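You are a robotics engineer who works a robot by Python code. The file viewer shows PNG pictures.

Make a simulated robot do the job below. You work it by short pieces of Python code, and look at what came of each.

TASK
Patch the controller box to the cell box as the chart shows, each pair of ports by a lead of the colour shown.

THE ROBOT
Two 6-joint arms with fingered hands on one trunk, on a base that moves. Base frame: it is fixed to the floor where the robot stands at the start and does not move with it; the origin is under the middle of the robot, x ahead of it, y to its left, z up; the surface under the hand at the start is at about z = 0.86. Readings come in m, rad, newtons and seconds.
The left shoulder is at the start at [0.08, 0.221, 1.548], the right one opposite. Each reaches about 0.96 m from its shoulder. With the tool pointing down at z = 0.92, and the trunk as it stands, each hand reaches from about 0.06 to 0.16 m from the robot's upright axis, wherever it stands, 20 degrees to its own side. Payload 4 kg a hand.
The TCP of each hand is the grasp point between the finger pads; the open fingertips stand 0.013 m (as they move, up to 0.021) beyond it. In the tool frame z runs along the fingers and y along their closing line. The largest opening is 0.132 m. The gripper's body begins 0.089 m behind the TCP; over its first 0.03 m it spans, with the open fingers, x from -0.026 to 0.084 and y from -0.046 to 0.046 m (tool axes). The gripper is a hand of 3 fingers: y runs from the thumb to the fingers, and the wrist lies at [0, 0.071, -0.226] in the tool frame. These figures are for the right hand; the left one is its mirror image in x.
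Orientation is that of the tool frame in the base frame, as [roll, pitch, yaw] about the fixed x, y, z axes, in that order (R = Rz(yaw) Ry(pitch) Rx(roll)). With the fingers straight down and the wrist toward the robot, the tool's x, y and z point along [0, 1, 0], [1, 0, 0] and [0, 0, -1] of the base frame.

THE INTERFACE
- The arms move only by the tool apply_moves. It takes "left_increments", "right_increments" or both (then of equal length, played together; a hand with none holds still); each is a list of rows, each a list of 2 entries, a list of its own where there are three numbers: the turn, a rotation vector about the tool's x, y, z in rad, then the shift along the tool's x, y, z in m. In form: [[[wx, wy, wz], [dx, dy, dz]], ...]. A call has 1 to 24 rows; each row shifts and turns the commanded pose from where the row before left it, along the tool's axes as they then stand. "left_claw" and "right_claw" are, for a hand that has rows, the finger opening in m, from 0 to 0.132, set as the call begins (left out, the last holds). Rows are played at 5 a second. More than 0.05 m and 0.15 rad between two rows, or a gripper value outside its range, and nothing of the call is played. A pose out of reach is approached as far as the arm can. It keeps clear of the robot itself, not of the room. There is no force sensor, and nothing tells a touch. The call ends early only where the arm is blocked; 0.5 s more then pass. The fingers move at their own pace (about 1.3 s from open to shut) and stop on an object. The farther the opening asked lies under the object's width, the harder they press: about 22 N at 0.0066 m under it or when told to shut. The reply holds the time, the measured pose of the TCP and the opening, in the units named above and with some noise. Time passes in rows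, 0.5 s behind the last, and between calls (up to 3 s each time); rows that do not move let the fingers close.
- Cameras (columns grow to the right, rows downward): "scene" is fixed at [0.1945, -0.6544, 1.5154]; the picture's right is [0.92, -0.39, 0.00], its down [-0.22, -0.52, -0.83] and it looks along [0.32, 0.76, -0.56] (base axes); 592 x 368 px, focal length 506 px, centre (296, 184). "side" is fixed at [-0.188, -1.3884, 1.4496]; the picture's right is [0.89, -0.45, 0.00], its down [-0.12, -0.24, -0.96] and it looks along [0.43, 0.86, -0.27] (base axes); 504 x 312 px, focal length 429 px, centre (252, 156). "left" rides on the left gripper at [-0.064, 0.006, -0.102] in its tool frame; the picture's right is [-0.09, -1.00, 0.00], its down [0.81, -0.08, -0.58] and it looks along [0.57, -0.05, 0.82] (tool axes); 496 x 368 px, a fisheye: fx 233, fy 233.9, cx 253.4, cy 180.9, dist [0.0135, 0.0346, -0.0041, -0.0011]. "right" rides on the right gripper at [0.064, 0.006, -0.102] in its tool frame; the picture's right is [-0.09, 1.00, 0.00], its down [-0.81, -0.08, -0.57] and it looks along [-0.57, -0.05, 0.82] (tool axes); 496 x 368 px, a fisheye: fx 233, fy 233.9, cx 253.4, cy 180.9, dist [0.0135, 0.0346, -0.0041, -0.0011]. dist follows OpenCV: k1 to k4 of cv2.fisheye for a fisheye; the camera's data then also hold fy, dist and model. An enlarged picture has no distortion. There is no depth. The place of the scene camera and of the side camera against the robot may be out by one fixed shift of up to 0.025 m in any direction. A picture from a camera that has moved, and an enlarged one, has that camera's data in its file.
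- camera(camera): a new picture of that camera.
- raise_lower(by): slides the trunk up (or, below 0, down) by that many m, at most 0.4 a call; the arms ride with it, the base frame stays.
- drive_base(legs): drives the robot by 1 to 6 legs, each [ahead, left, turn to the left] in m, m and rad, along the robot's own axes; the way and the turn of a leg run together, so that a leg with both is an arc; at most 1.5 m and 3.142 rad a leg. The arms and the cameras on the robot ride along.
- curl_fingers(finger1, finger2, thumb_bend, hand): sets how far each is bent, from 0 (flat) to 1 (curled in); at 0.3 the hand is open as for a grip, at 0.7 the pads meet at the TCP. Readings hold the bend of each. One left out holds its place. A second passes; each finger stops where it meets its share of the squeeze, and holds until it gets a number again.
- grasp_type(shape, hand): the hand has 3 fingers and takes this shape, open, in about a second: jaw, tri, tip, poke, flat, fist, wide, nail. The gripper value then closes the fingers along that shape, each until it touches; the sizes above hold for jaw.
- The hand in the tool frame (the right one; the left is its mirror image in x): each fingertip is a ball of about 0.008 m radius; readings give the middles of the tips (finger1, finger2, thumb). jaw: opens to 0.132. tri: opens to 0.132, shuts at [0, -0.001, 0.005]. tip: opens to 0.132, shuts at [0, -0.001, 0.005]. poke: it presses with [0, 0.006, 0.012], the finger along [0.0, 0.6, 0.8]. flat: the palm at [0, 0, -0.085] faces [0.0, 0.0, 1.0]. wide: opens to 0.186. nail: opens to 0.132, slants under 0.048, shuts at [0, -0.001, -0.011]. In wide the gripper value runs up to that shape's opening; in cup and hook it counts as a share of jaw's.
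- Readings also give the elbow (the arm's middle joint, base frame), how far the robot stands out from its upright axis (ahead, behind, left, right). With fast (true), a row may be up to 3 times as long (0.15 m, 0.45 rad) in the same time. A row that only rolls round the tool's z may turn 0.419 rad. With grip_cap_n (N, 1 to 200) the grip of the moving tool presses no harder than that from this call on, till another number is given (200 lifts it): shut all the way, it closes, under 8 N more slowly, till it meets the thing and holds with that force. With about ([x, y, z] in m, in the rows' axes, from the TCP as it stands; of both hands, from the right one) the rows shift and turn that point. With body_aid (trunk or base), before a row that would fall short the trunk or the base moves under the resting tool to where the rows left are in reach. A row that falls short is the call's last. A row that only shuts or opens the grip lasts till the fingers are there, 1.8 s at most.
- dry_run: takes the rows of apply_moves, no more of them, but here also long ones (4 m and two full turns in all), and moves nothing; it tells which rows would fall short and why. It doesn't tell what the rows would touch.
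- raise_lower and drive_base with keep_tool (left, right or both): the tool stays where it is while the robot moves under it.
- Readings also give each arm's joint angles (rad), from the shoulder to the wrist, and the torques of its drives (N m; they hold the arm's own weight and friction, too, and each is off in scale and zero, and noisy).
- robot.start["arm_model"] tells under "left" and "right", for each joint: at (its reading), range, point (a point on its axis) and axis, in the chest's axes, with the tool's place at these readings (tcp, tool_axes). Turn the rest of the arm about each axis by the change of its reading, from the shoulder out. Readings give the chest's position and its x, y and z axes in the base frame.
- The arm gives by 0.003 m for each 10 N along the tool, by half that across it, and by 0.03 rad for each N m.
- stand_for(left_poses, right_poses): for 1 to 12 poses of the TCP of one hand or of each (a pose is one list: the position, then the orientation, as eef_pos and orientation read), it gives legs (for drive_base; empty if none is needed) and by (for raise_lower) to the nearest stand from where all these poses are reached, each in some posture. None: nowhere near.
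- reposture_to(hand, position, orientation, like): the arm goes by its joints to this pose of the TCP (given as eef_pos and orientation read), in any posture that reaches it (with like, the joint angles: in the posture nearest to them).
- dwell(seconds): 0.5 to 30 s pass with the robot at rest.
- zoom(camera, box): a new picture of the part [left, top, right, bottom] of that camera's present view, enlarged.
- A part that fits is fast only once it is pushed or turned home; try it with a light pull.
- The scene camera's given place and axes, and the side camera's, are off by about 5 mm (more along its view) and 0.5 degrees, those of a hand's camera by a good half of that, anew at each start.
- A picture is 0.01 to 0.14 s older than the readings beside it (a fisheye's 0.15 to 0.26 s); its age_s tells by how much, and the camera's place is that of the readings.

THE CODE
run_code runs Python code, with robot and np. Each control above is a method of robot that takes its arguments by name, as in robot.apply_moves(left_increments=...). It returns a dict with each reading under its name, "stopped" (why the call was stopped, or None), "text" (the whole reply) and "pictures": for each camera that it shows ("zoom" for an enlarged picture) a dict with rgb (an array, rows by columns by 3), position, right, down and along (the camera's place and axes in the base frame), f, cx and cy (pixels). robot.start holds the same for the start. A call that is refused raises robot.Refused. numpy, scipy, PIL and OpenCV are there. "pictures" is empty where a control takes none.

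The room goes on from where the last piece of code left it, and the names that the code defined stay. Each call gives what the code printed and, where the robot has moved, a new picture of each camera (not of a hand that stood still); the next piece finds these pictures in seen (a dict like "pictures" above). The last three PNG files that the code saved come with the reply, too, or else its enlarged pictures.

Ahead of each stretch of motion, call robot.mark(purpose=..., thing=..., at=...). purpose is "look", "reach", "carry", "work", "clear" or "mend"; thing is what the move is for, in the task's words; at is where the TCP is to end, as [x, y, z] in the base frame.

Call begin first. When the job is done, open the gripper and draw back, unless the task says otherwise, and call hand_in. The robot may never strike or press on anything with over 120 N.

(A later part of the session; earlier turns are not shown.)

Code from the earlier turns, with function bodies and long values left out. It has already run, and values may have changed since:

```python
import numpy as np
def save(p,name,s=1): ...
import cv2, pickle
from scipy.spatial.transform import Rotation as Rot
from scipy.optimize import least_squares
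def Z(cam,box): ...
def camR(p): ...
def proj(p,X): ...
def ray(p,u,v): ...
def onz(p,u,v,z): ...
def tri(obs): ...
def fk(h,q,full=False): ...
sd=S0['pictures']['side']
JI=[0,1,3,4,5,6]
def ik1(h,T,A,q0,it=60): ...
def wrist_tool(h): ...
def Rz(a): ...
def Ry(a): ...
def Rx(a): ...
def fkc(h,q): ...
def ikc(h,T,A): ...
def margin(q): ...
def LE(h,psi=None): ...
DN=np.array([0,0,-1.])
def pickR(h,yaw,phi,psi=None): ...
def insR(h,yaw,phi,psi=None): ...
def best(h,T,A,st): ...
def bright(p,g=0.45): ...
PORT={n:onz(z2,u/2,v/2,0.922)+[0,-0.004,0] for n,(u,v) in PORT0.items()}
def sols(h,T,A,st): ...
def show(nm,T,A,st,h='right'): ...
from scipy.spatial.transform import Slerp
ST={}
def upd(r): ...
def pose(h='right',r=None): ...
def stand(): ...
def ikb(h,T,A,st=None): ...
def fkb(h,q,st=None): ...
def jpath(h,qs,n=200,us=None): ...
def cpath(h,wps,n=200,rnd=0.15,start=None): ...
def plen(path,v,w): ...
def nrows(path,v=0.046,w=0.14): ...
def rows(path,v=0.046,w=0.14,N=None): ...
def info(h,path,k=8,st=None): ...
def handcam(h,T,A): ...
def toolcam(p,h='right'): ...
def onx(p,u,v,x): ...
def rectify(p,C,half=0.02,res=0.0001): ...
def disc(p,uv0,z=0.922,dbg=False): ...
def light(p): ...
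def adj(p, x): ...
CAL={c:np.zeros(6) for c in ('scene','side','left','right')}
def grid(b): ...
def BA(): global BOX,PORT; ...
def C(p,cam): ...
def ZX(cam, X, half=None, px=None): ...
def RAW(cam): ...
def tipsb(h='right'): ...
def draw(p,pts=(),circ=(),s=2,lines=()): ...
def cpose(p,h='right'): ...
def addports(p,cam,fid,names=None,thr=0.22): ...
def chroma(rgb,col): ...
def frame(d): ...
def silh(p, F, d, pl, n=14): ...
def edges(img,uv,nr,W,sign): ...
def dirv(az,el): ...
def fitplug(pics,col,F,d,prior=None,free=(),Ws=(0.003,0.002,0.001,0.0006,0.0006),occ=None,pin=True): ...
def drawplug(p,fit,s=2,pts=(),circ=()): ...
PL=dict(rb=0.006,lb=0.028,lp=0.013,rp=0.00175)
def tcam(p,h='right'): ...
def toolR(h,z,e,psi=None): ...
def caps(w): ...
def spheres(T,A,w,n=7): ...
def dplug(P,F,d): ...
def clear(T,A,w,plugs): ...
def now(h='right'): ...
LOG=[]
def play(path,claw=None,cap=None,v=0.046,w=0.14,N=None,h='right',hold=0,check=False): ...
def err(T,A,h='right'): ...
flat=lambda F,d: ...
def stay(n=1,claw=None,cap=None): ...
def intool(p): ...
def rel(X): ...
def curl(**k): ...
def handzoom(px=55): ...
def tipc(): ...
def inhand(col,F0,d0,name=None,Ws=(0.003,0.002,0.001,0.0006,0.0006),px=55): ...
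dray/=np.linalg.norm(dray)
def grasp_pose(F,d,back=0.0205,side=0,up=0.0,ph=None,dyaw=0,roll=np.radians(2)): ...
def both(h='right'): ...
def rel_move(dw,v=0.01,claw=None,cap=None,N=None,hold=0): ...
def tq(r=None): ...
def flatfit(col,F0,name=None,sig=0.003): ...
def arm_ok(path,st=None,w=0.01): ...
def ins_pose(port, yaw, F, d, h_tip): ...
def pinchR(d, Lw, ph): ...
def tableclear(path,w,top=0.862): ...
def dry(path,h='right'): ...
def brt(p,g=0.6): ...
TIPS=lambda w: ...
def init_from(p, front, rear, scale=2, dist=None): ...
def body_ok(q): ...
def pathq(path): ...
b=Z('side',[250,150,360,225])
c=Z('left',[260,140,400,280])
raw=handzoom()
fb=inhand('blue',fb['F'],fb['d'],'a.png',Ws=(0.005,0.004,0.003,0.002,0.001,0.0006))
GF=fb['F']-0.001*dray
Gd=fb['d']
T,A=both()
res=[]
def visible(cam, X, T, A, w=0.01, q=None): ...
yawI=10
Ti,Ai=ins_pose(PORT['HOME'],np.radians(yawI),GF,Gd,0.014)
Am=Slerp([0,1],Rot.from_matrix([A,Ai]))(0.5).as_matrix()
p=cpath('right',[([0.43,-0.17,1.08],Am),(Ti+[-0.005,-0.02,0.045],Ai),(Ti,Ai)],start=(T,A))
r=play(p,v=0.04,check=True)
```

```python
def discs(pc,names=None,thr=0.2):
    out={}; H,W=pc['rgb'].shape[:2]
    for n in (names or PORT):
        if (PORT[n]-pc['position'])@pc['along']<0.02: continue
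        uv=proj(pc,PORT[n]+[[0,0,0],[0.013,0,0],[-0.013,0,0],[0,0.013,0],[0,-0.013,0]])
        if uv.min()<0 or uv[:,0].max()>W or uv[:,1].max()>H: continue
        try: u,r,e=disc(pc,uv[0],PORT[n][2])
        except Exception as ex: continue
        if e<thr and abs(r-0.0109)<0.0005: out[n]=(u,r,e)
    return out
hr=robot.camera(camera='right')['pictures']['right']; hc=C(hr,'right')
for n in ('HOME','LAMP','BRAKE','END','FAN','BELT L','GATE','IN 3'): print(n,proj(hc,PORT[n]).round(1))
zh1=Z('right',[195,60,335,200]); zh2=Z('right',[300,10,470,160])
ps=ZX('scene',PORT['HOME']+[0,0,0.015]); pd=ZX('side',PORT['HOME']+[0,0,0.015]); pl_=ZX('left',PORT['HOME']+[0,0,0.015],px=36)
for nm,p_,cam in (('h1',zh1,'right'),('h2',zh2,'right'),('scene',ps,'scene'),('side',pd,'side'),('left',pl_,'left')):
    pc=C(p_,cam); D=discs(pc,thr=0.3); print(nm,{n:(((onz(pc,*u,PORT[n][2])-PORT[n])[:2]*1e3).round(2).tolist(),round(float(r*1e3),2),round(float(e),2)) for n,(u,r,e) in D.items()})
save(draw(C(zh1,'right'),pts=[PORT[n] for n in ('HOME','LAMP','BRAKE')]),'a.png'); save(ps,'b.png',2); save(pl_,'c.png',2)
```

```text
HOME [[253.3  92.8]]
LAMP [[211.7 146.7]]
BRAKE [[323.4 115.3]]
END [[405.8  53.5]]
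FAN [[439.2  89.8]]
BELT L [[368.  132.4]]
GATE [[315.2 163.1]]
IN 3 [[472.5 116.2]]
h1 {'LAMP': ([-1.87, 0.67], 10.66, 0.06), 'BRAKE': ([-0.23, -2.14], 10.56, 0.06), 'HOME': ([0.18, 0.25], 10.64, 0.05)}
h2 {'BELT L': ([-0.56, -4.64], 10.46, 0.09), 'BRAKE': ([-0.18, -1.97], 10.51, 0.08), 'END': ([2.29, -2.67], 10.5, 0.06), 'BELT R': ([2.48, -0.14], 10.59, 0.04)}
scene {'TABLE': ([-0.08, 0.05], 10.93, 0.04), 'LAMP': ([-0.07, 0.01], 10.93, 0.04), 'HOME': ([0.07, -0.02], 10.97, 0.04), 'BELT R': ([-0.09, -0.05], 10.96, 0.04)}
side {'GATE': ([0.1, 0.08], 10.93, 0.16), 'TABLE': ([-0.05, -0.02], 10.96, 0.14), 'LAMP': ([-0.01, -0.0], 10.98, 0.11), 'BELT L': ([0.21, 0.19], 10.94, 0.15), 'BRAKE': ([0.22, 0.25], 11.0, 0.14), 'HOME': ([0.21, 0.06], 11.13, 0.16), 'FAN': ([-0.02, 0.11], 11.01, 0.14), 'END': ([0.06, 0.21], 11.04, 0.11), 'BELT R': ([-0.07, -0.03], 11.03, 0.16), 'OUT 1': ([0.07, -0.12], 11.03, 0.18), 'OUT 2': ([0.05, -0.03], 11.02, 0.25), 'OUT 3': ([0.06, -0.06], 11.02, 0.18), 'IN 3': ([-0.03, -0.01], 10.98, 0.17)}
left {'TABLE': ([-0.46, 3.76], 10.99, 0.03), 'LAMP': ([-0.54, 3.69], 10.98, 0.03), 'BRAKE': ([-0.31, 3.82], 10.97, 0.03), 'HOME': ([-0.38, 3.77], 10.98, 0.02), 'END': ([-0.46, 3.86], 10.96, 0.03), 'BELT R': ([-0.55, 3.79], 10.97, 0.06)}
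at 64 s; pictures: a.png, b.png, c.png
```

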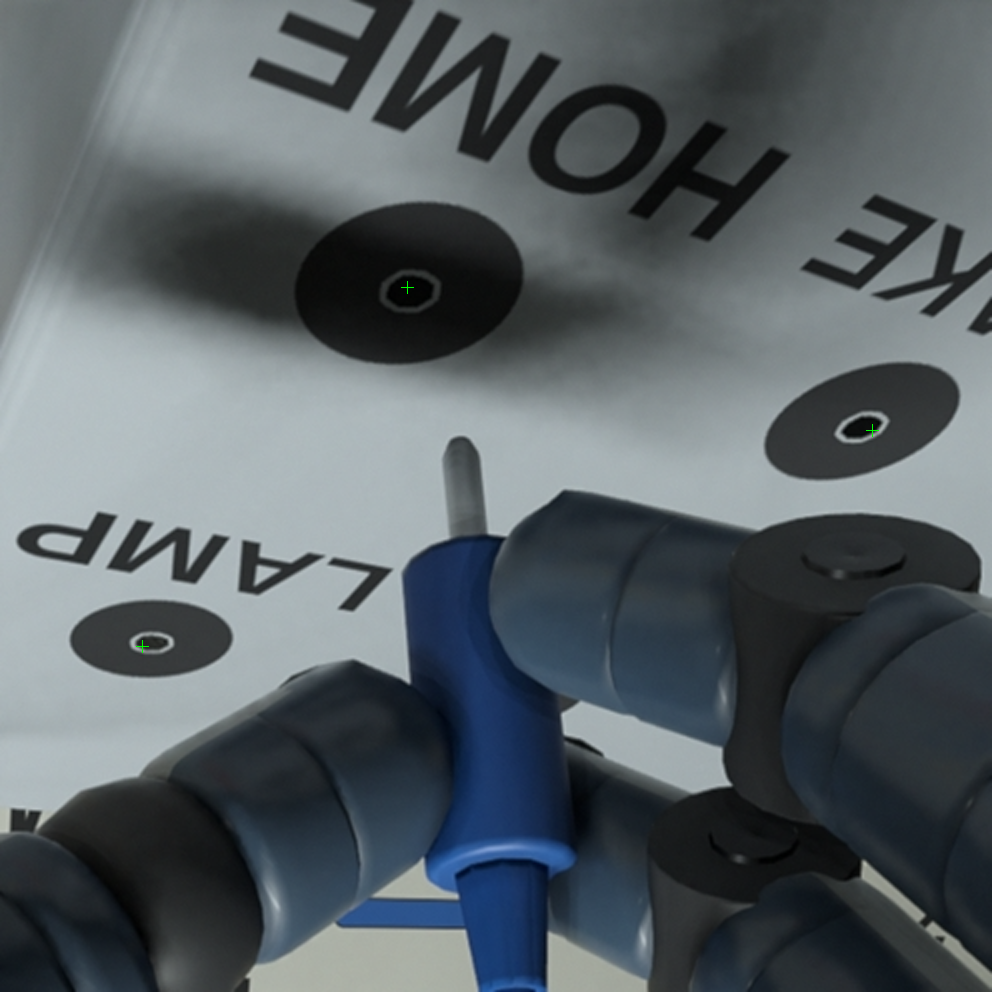

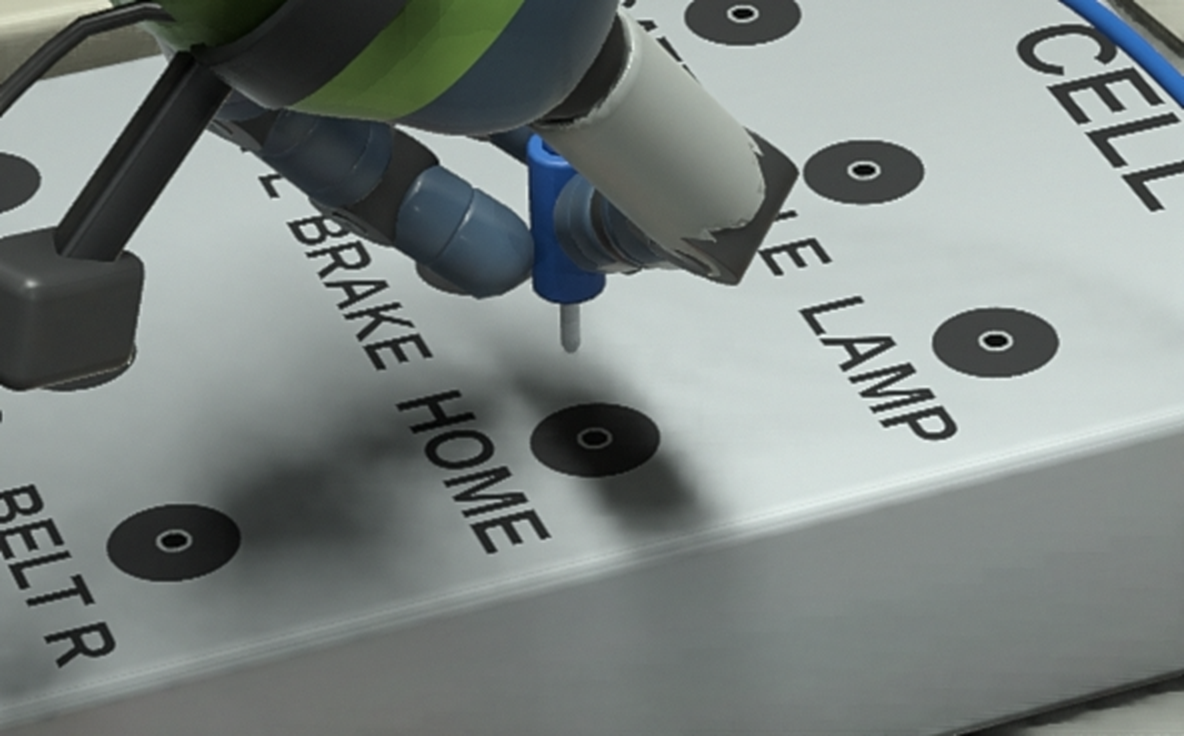

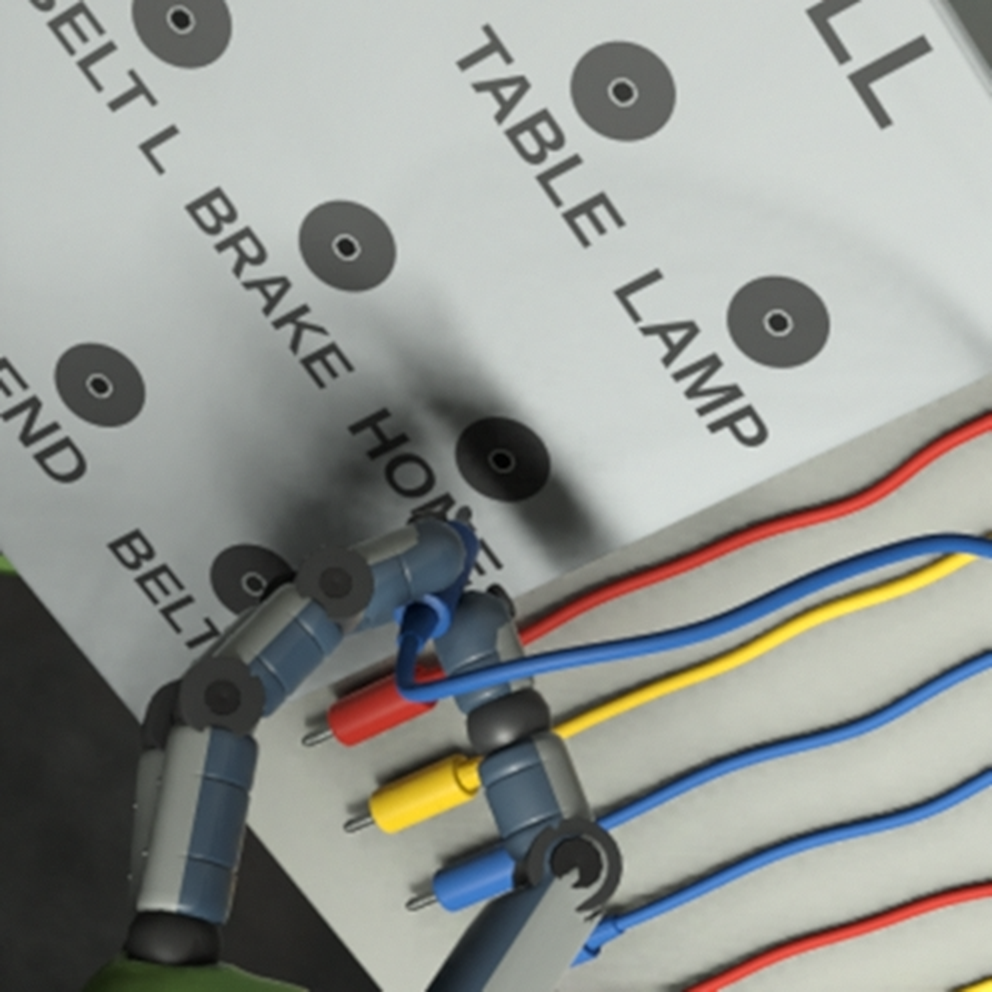

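```python
def register(pics,cam,thr=0.25,sig=None,show=True):
    pcs=[C(p,cam) for p in pics]; sig=sig or ([0.004]*3+[0.006]*3 if cam in('left','right') else [0.0005]*3+[0.001]*3); x=np.zeros(6)
    for it in range(2):
        ob=[]
        for p in pcs:
            for n,(u,r,e) in discs(adj(p,x),thr=thr).items(): ob.append((p,n,u,max(e/0.05,1)))
        if not ob: break
        def res(x): return np.r_[np.concatenate([(proj(adj(p,x),PORT[n])[0]-u)/(0.3*s) for p,n,u,s in ob]),x/sig]
        f=least_squares(res,x,x_scale=1e-3,loss='soft_l1',f_scale=2); x=f.x
    if show: print(cam,len(ob),'discs',(x*1e3).round(1),'rms',np.sqrt(np.mean(f.fun[:-6]**2)).round(2) if ob else None)
    return [adj(p,x) for p in pcs],x
(h1,h2),xh=register([zh1,zh2],'right')
(s1,),_=register([ps],'scene'); (d1,),_=register([pd],'side'); (l1,),_=register([pl_],'left')
Tc,Ac=both()
def occl(T,A,w=None):
    return [(T+A@t,0.009) for t,_ in tipc()]
F0=Tc+Ac@GF; d0=Ac@Gd
ft=fitplug([h1,s1,d1],'blue',F0,d0,Ws=(0.004,0.003,0.002,0.001,0.0006,0.0006))
print('tip-port',((ft['tip']-PORT['HOME'])*1e3).round(2),'dir',np.degrees(ft['d'][:2]).round(1),ft['inl'],ft['n'])
print(tri([(h1,460/2,436/2),(s1,571/2,352/2)])[0]-PORT['HOME'])
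print('in tool',Ac.T@(ft['F']-Tc),Ac.T@ft['d'],GF,Gd)
cs=[(Tc+Ac@t,0.008) for t,_ in tipc()]
save(drawplug(h1,ft,circ=cs),'a.png'); save(drawplug(s1,ft,circ=cs),'b.png'); save(drawplug(d1,ft,circ=cs),'c.png')
```

```text
right 13 discs [-0.5  2.  -4.8  1.5 -0.2  6.8] rms 0.42
scene 4 discs [-0.  -0.  -0.  -0.   0.1  0.2] rms 0.46
side 12 discs [ 0.  0.  0. -0. -0. -0.] rms 0.09
left 6 discs [ 2.2  2.4  1.1 -0.4  0.5 -0.6] rms 0.37
tip-port [-3.12  1.17 19.32] dir [-1.2  1.2] 110 143
[-0.0029  0.0015  0.0181]
in tool [0.008  0.0092 0.0165] [ 0.5951 -0.0128  0.8035] [0.0075 0.0086 0.0199] [ 0.5894 -0.0457  0.8066]
at 64 s; pictures: a.png, b.png, c.png
```

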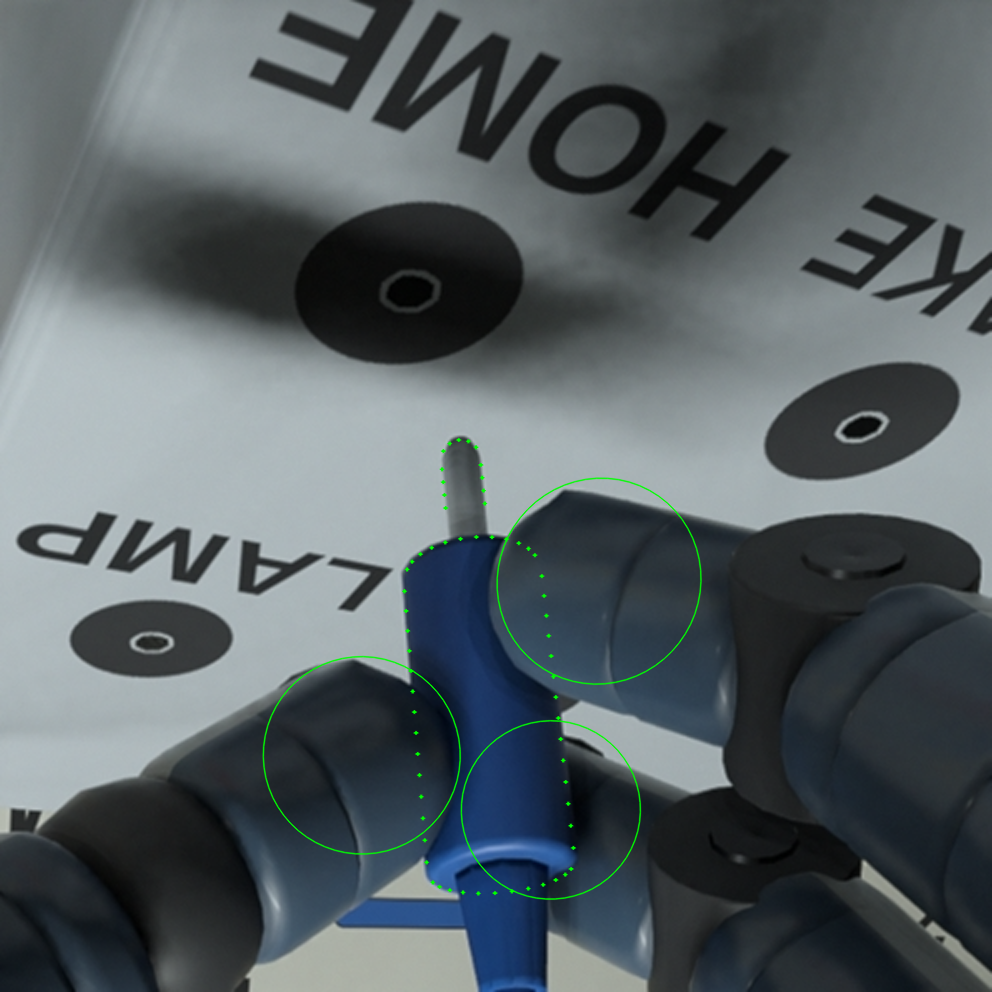

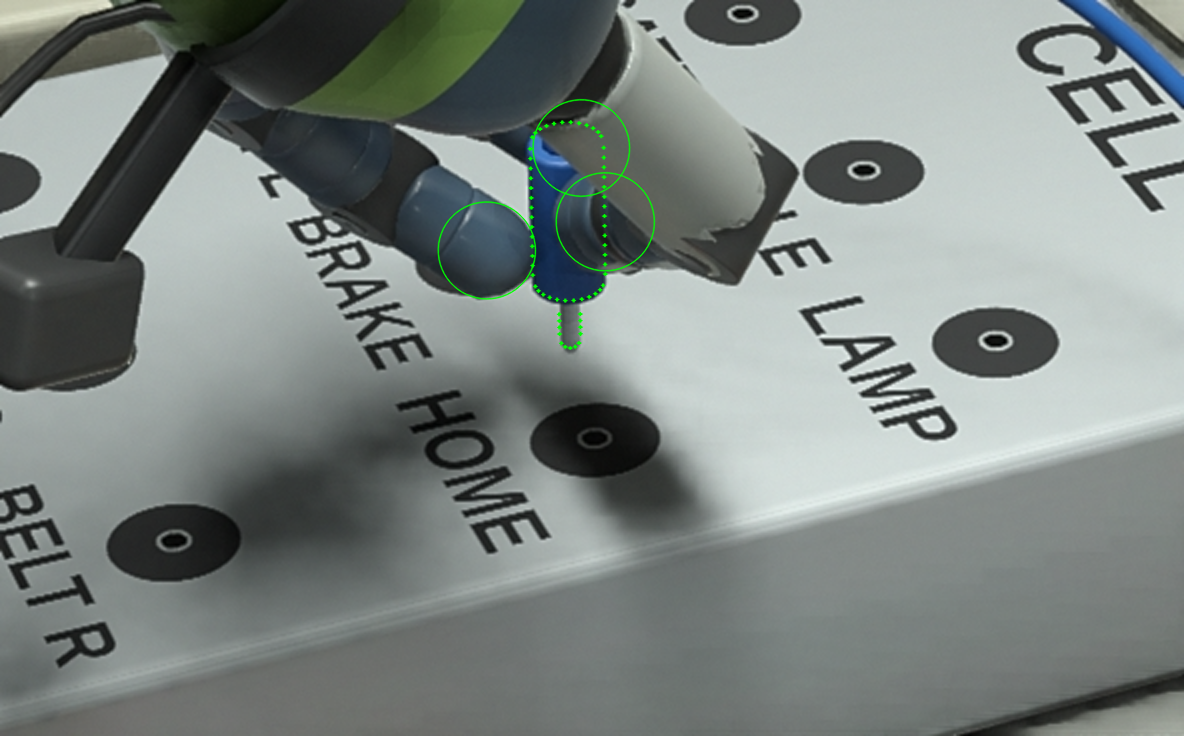

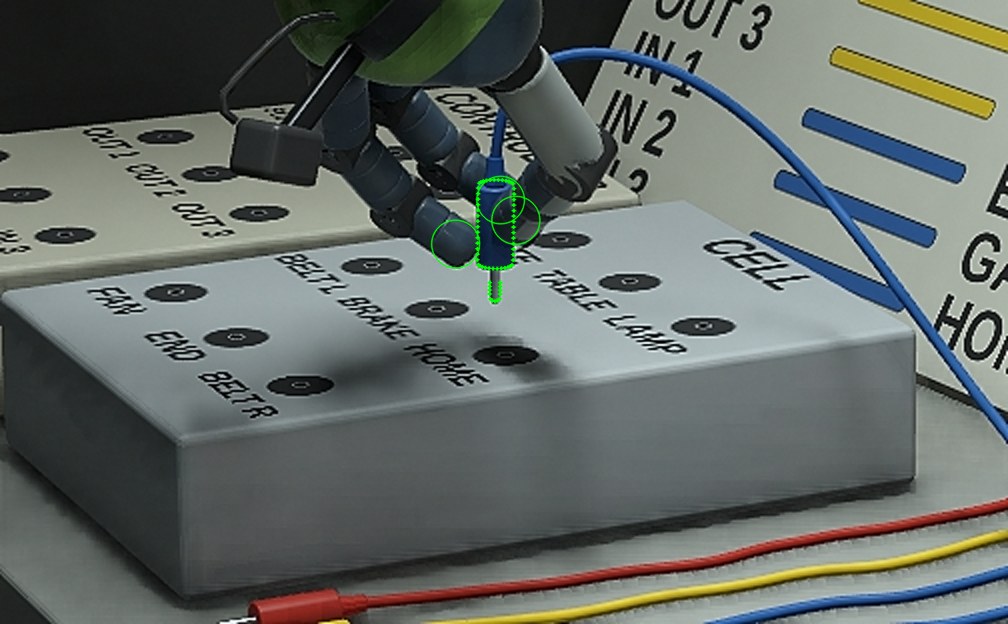

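```python
PL['lp']=0.0135
MOUNT=[CAL['right']+xh]; CAL['right']=CAL['right']+xh*np.array([1,1,0.8,0.5,0.5,0.5]); print(CAL['right'])
def align_move(ft,port,h_tip,v=0.008,rot=1.0,N=None):
    T,A=both(); d=ft['d']; ax=np.cross(d,DN); R=Rot.from_rotvec(ax*rot).as_matrix(); tip=ft['F']+d*PL['lp']
    goal=np.array(port)+[0,0,h_tip]; T2=goal+R@(T-tip)
    play(cpath('right',[(T2,R@A)],start=(T,A)),v=v,N=N); return dict(F=goal-R@d*PL['lp'],d=R@d)
def look(name,col,g,save_=True,Ws=(0.003,0.002,0.001,0.0006,0.0006),cams=('right','scene','side')):
    P=PORT[name]; pics=[]
    if 'right' in cams:
        z1_=Z('right',[195,70,335,210]); z2_=Z('right',[300,10,470,170]); z3_=Z('right',[60,10,220,170])
        (h1,_,_),xh=register([z1_,z2_,z3_],'right'); pics.append(h1); XH.append(CAL['right']+xh)
    for cam in cams:
        if cam!='right': pics.append(C(ZX(cam,P+[0,0,0.012]),cam))
    ft=fitplug(pics,col,g['F'],g['d'],Ws=Ws)
    T,A=both(); print(name,'tip-port',((ft['tip']-P)*1e3).round(2),'dir',np.degrees(ft['d'][:2]).round(1),ft['inl'],ft['n'],'in tool',(A.T@(ft['F']-T)*1e3).round(1),(A.T@ft['d']).round(3),'tq',tq())
    if save_:
        ims=[]
        for p in pics:
            im=drawplug(p,ft); u,v=(proj(p,P+[0,0,0.012])[0]*2).astype(int); s=np.linalg.norm(proj(p,P+p['right']*0.001)-proj(p,P))*2; hw=int(s*32)
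            im=cv2.copyMakeBorder(im,hw,hw,hw,hw,cv2.BORDER_CONSTANT); im=cv2.resize(im[v:v+2*hw,u:u+2*hw],(520,520),interpolation=cv2.INTER_CUBIC); ims.append(im)
        save(bright({'rgb':np.hstack(ims)},0.75),'a.png')
    return ft
XH=[]
robot.mark(purpose='work',thing='blue plug into HOME',at=(Ti+[0,0,-0.028]).tolist())
ft['F']=ft['F']; g=align_move(ft,PORT['HOME'],0.0015)
r=upd(robot.dwell(seconds=0.5))
ft=look('HOME','blue',g)
```

```text
[0.0024 0.0032 0.0014 0.     0.0012 0.0022]
right 11 discs [-0.1 -1.2 -0.1  1.7  0.5  1.3] rms 0.3
HOME tip-port [ 0.59 -0.49 -0.35] dir [-0.5 -1.2] 103 143 in tool [ 9.1  8.6 17.7] [ 0.61  -0.032  0.792] tq [ 1.32  3.82  8.15 -0.5   0.56  0.16]
at 66 s; pictures: scene, right, side, a.png
```

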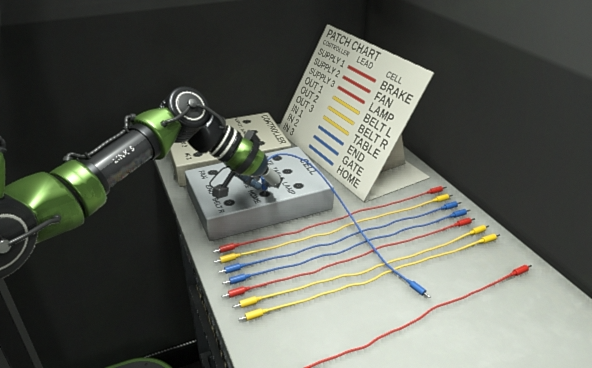

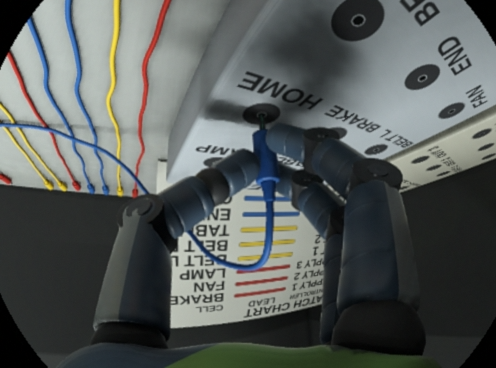

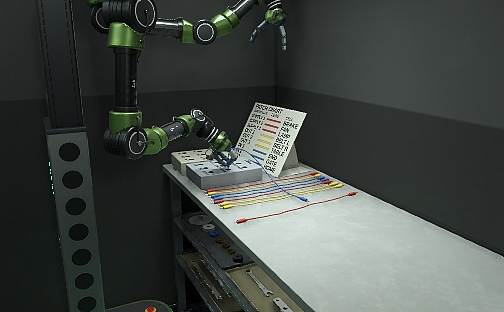

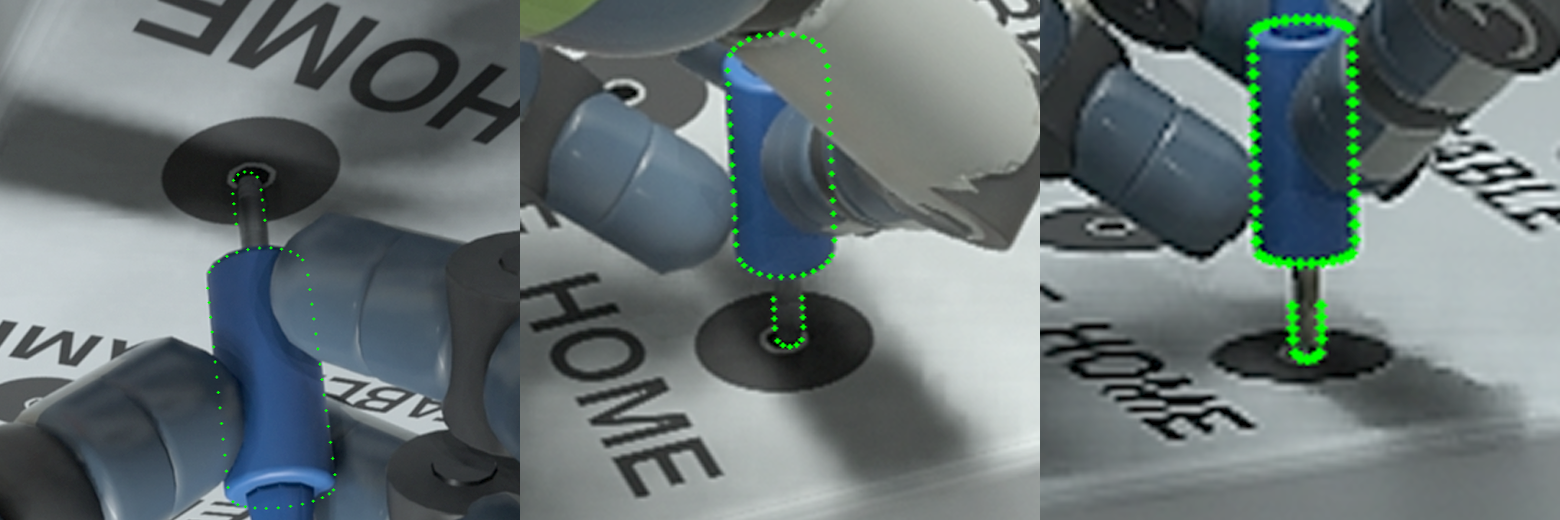

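```python
t0=tq()
T,A=both(); Rr=Rot.from_rotvec(np.cross(ft['d'],DN)*0.7).as_matrix(); tip=ft['tip']
T2=PORT['HOME']+[0,0,-0.008]+Rr@(T-tip)
r=play(cpath('right',[(T2,Rr@A)],start=(T,A)),v=0.003)
ft=look('HOME','blue',dict(F=ft['F']+[0,0,-0.006],d=ft['d']),Ws=(0.004,0.003,0.002,0.001,0.0006))
def wrench(dt):
    # force at the plug from the change of the joint torques
    q=np.array(ST['right_joint angles']); t,a,P,X=fk('right',q,True); tip=t+a@np.array([0.01,0.008,0.02])
    J=np.array([np.cross(X[i],tip-P[i]) for i in JI]); w=1/np.array([0.25,0.35,0.25,0.1,0.1,0.05])
    return -np.linalg.lstsq(J*w[:,None],dt*w,rcond=None)[0]
print('force on the plug',wrench(tq()-t0),ST['right_bend'])
```

```text
right 8 discs [ 0.3 -0.7 -0.4  2.8  1.4  1.7] rms 0.11
HOME tip-port [ 1.49  0.98 -4.88] dir [3.  3.9] 80 124 in tool [ 7.7  9.8 17.8] [0.538 0.    0.843] tq [ 1.48  2.19  6.57 -0.43  0.34  0.03]
force on the plug [-0.8898  0.0278  3.5929] [0.63, 0.65, 0.78]
at 67 s; pictures: scene, right, side, a.png
```

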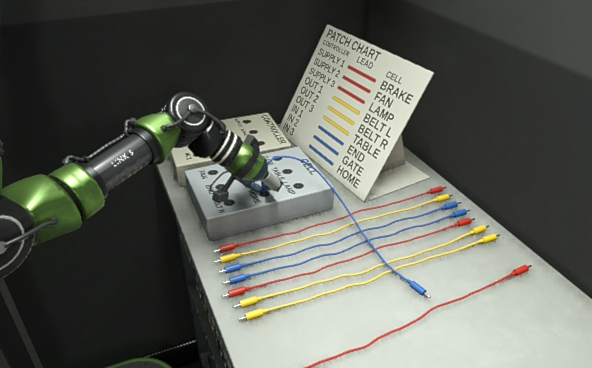

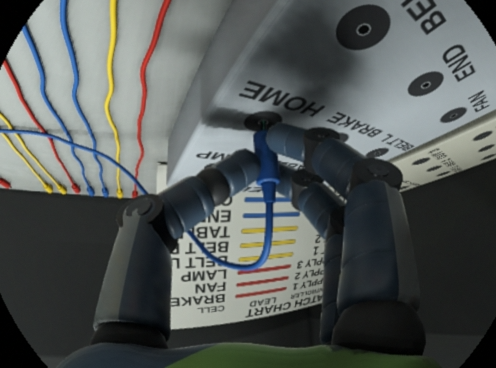

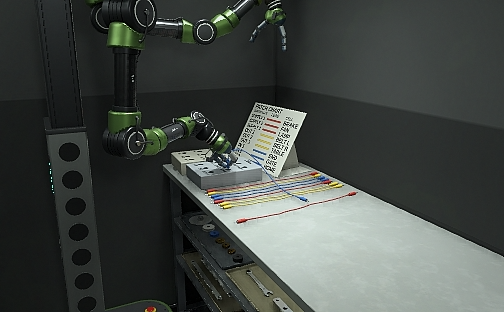

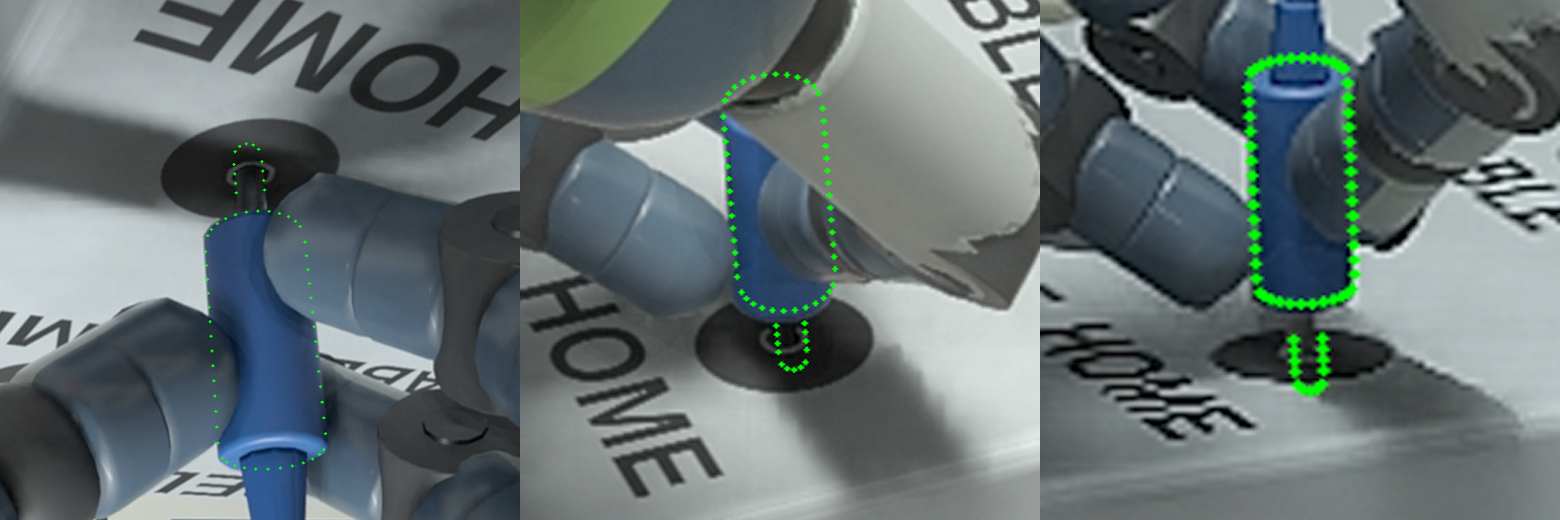

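```python
r=rel_move([-0.0003,0,-0.0095],v=0.003,hold=1)
print('force',wrench(tq()-t0),ST['right_bend'])
def look2(name,col,g,**k):
    return look(name,col,g,**k)
_fit=fitplug
def fitplug_np(*a,**k):
    k['pin']=False; return _fit(*a,**k)
def lookin(name,col,depth=0.0125,**k):
    global fitplug
    fitplug=fitplug_np
    try: return look(name,col,dict(F=PORT[name]+[0,0,PL['lp']-depth],d=DN.copy()),**k)
    finally: fitplug=_fit
ft=lookin('HOME','blue')
```

```text
force [-1.2542 -1.1819 12.1605] [0.63, 0.65, 0.79]
right 7 discs [-0.9 -2.4 -0.6  3.7  0.3  2.7] rms 0.11
HOME tip-port [ 0.23 -0.09 -9.7 ] dir [1.5 0.8] 75 104 in tool [ 9.3  9.  16. ] [ 0.588 -0.032  0.808] tq [ 1.19 -0.4   2.62  0.32 -0.4  -0.44]
at 68 s; pictures: scene, right, side, a.png
```

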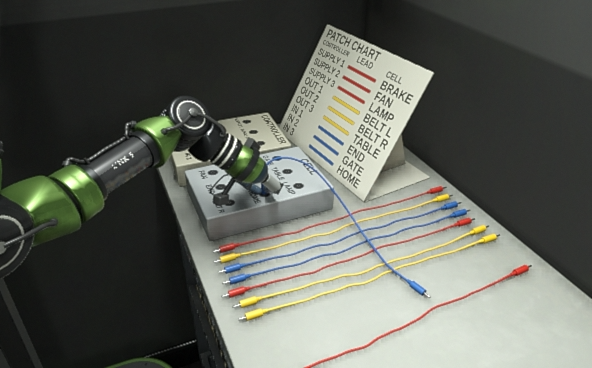

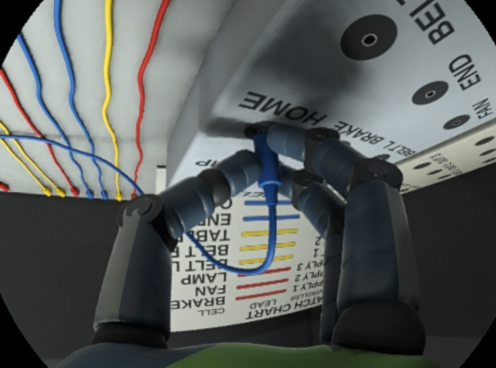

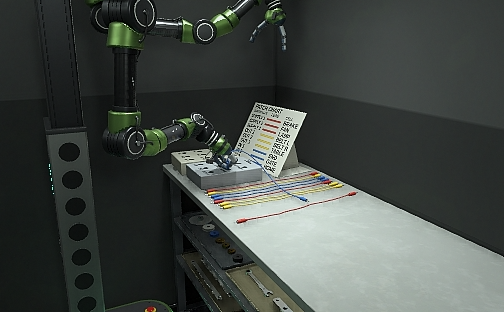

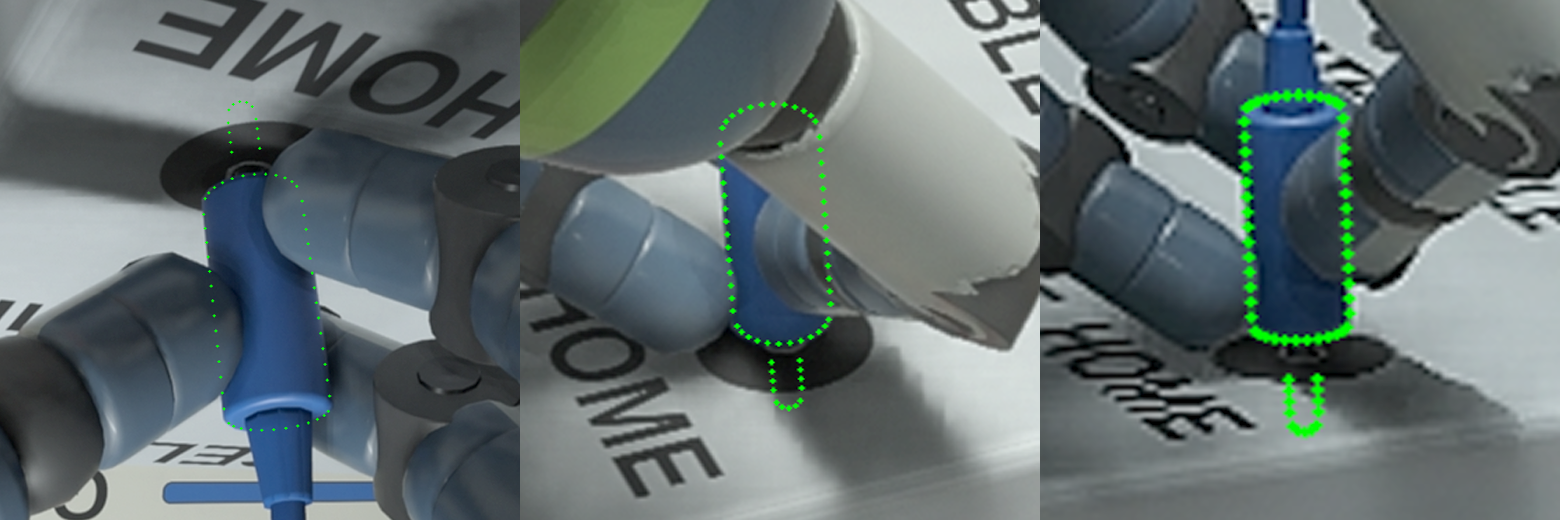

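```python
print([r_['right_fingertips'] for r_ in LOG[-4:]])
ft=lookin('HOME','blue',0.0097)
uv=proj(C(sd,'side'),PORT['HOME']+[0,0,0.015])[0]; b=Z('side',[uv[0]-17,uv[1]-10,uv[0]+17,uv[1]+11]); T,A=both(); B=T+A@np.array(ST['right_fingertips'][0]); print(B-PORT['HOME'])
save(draw(brt(C(b,'side')),pts=[[B[0],B[1],PORT['HOME'][2]],PORT['HOME']],circ=[(B,0.008)]),'b.png')
c=Z('right',[235,105,315,165]); save(bright(c,0.55),'c.png',2)
```

```text
[[[0.0111, 0.019, 0.0048], [-0.0118, 0.0145, 0.0075], [0.0001, -0.001, -0.0003]], [[0.0111, 0.019, 0.0048], [-0.0118, 0.0145, 0.0075], [0.0001, -0.001, -0.0003]], [[0.0111, 0.019, 0.0048], [-0.0118, 0.0145, 0.0075], [0.0001, -0.001, -0.001]], [[0.0118, 0.0201, 0.0047], [-0.0118, 0.0145, 0.0075], [0.0007, 0.0, -0.0009]]]
right 7 discs [-0.9 -2.4 -0.5  3.4  0.4  2.6] rms 0.1
HOME tip-port [ 0.38 -0.05 -9.76] dir [1.6 0.7] 75 103 in tool [ 9.3  9.  16.1] [ 0.587 -0.035  0.809] tq [ 1.19 -0.4   2.62  0.32 -0.4  -0.44]
[-0.0135  0.004   0.0115]
at 68 s; pictures: a.png, b.png, c.png
```

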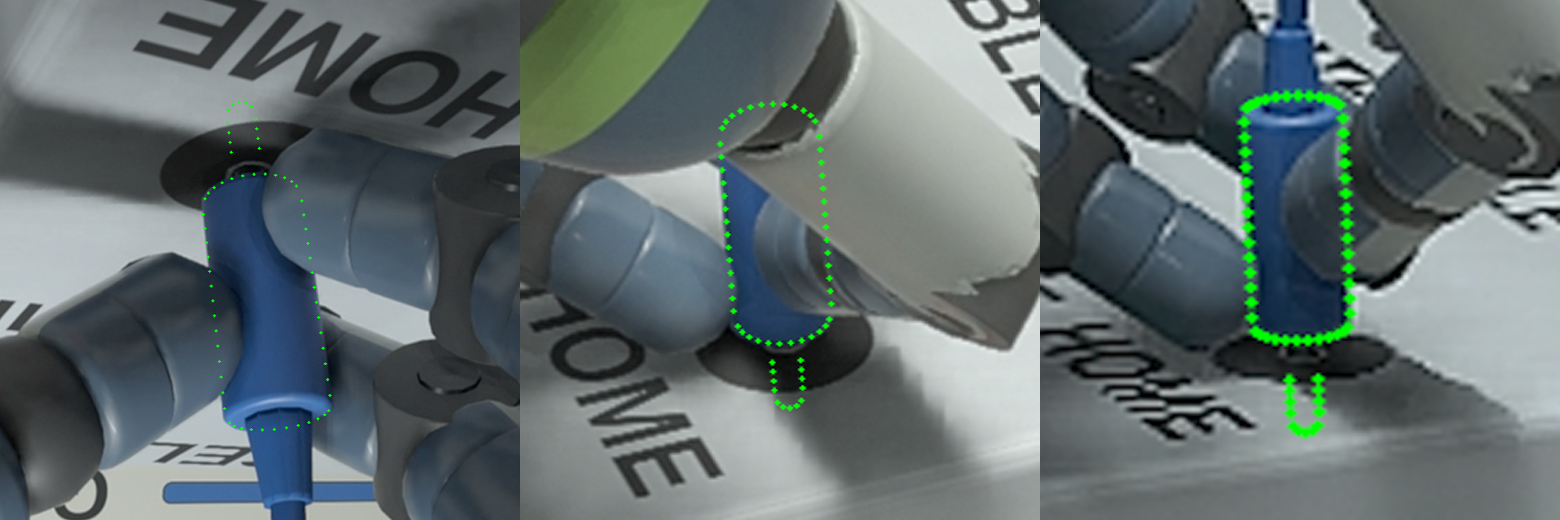

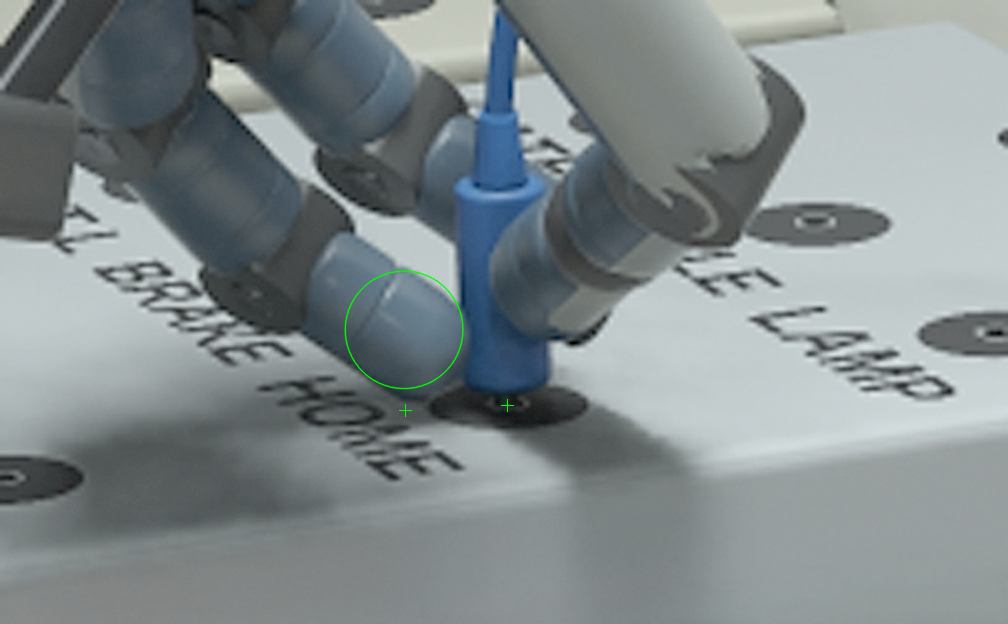

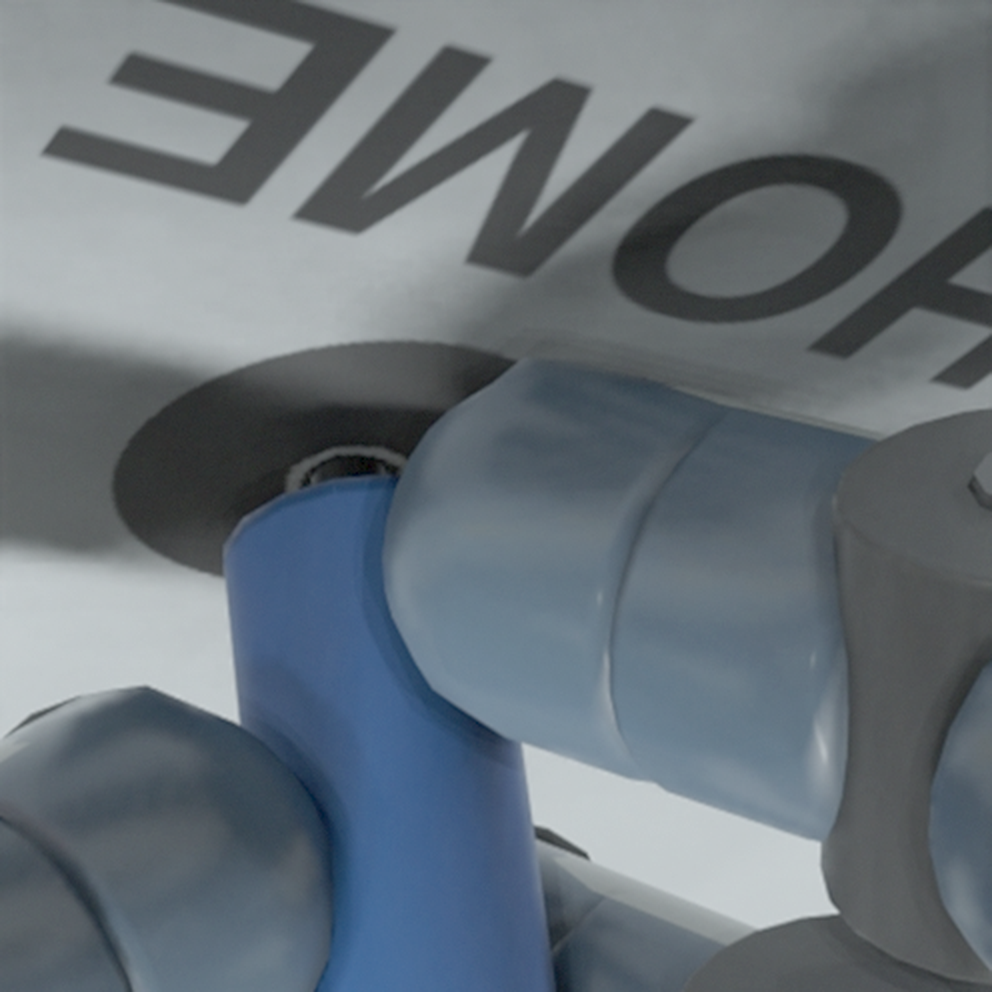

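```python
T,A=both(); tips=np.array(ST['right_fingertips']); u=A@(tips[1]-tips[2]); u[2]=0; u/=np.linalg.norm(u)
Mw=PORT['HOME']+[0,0,0.0038+0.0205]
for sg in (1,-1):
    Rr=Rot.from_rotvec(u*sg*np.radians(14)).as_matrix(); B2=Mw+Rr@(T+A@tips[0]-Mw)
    if B2[2]>(T+A@tips[0])[2]: break
print(B2-PORT['HOME'],(Rr@A)[:,2])
T2=Mw+Rr@(T-Mw)+[0,0,-0.003]
p=cpath('right',[(T2,Rr@A)],start=(T,A)); print(pathq(p))
r=play(p,v=0.003,w=0.06,hold=1)
print('force',wrench(tq()-t0),ST['right_bend'],ST['right_fingertips'])
ft=lookin('HOME','blue',0.012)
```

```text
[-0.0161  0.0046  0.0153] [ 0.3014  0.3984 -0.8663]
(np.float64(0.6672835750481958), np.float64(0.05464293682515545))
force [ 2.0728  4.1493 10.5697] [0.63, 0.7, 0.71] [[0.0118, 0.0201, 0.0047], [-0.0119, 0.008, 0.0053], [-0.0005, -0.0067, 0.0045]]
right 10 discs [ 0.3 -2.   0.2 -0.4  2.2  2.2] rms 0.21
HOME tip-port [-0.27  0.02 -9.89] dir [0.3 2.9] 107 135 in tool [ 6.6  5.7 12.3] [ 0.434 -0.16   0.887] tq [ 2.78 -2.56  2.5  -0.97 -1.56 -0.64]
at 71 s; pictures: scene, right, side, a.png
```

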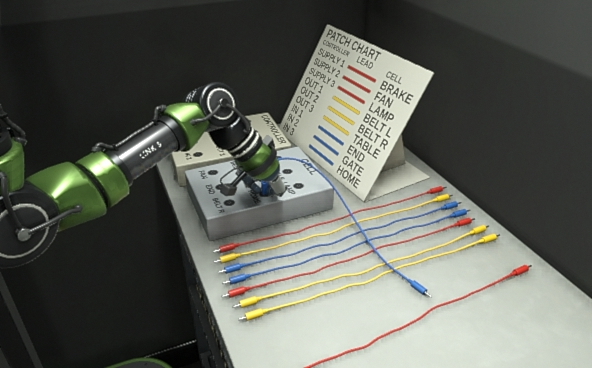

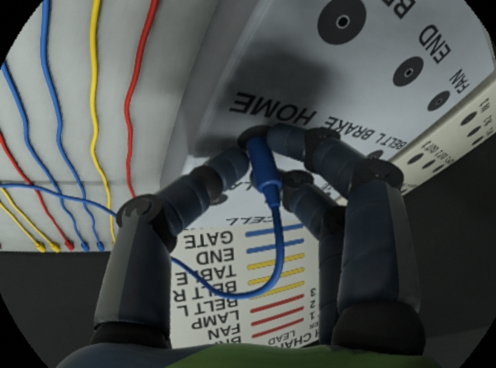

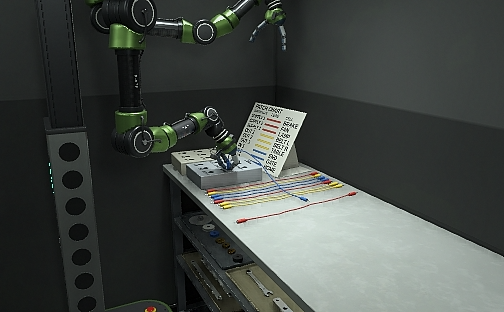

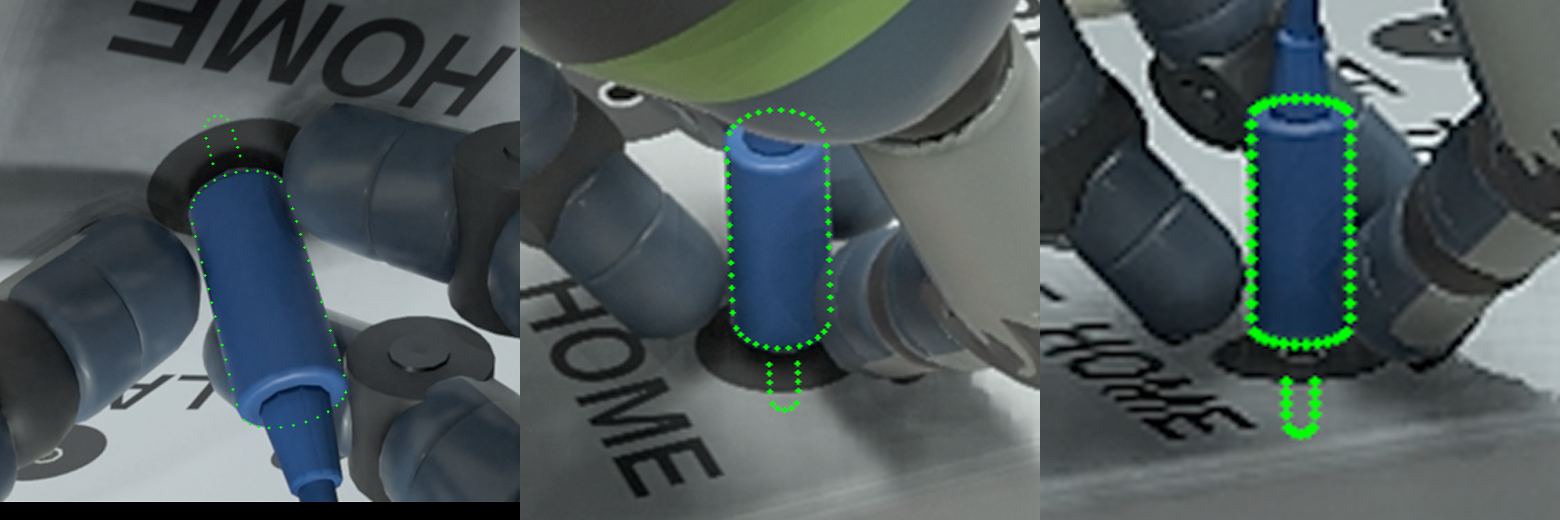

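```python
def nestR(yaw,tilt=0.0):
    # tool y (thumb to fingers) at this heading, fingers down
    y=np.array([np.cos(yaw),np.sin(yaw),0]); return np.c_[np.cross(y,DN),y,DN]@Ry(-tilt)
NEST=np.array([0,0.003,0.0045])
T,A=both(); yy=np.arctan2(A[1,1],A[0,1]); print(np.degrees(yy))
An=nestR(yy); Gw=PORT['HOME']+[0,0,0.0036+0.0205]; Tn=Gw-An@NEST
p=cpath('right',[(T+[0,0,0.008],A),(Tn+[0,0,0.005],An)],start=(T,A)); print(pathq(p),Tn-T)
for t,a_ in p[::40]: print(clear(t,a_,0.03,{0:(PORT['HOME']+[0,0,0.0036],DN)}))
robot.mark(purpose='mend',thing='blue plug in HOME, regrip to press it home',at=Tn.tolist())
r=play(p,claw=0.03,v=0.006,w=0.1,hold=1,check=True); err(Tn+[0,0,0.005],An)
ft=lookin('HOME','blue',0.0099)
```

```text
121.91436930842724
(np.float64(0.2390439677142122), np.float64(0.08135146682758268)) [-0.0026  0.0052  0.0124]
{0: ('B0', 4.0), 'table': ('T0', 58.9)}
{0: ('B0', 4.9), 'table': ('T0', 69.1)}
{'table': ('T0', 71.9)}
{'table': ('T0', 74.7)}
{'table': ('B0', 77.4)}
err mm [-2.53 -1.98 -4.87] deg [-0.25  0.11 -0.13] read-cam [-0.5  0.6  0.2] w 0.0302 q [-0.613  0.119  1.674 -0.719 -1.778 -1.672] chest [0.0048, 0.1654, 1.5056]
right 5 discs [-0.2 -2.4  0.8  0.6  3.1  3. ] rms 0.17
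HOME tip-port [-0.46 -0.5  -9.58] dir [-0.2  0.1] 127 150 in tool [-2.7  2.8 24.9] [-0.003  0.007  1.   ] tq [ 1.3  10.66  7.16 -0.54  0.11  0.05]
at 73 s; pictures: scene, right, side, a.png
```

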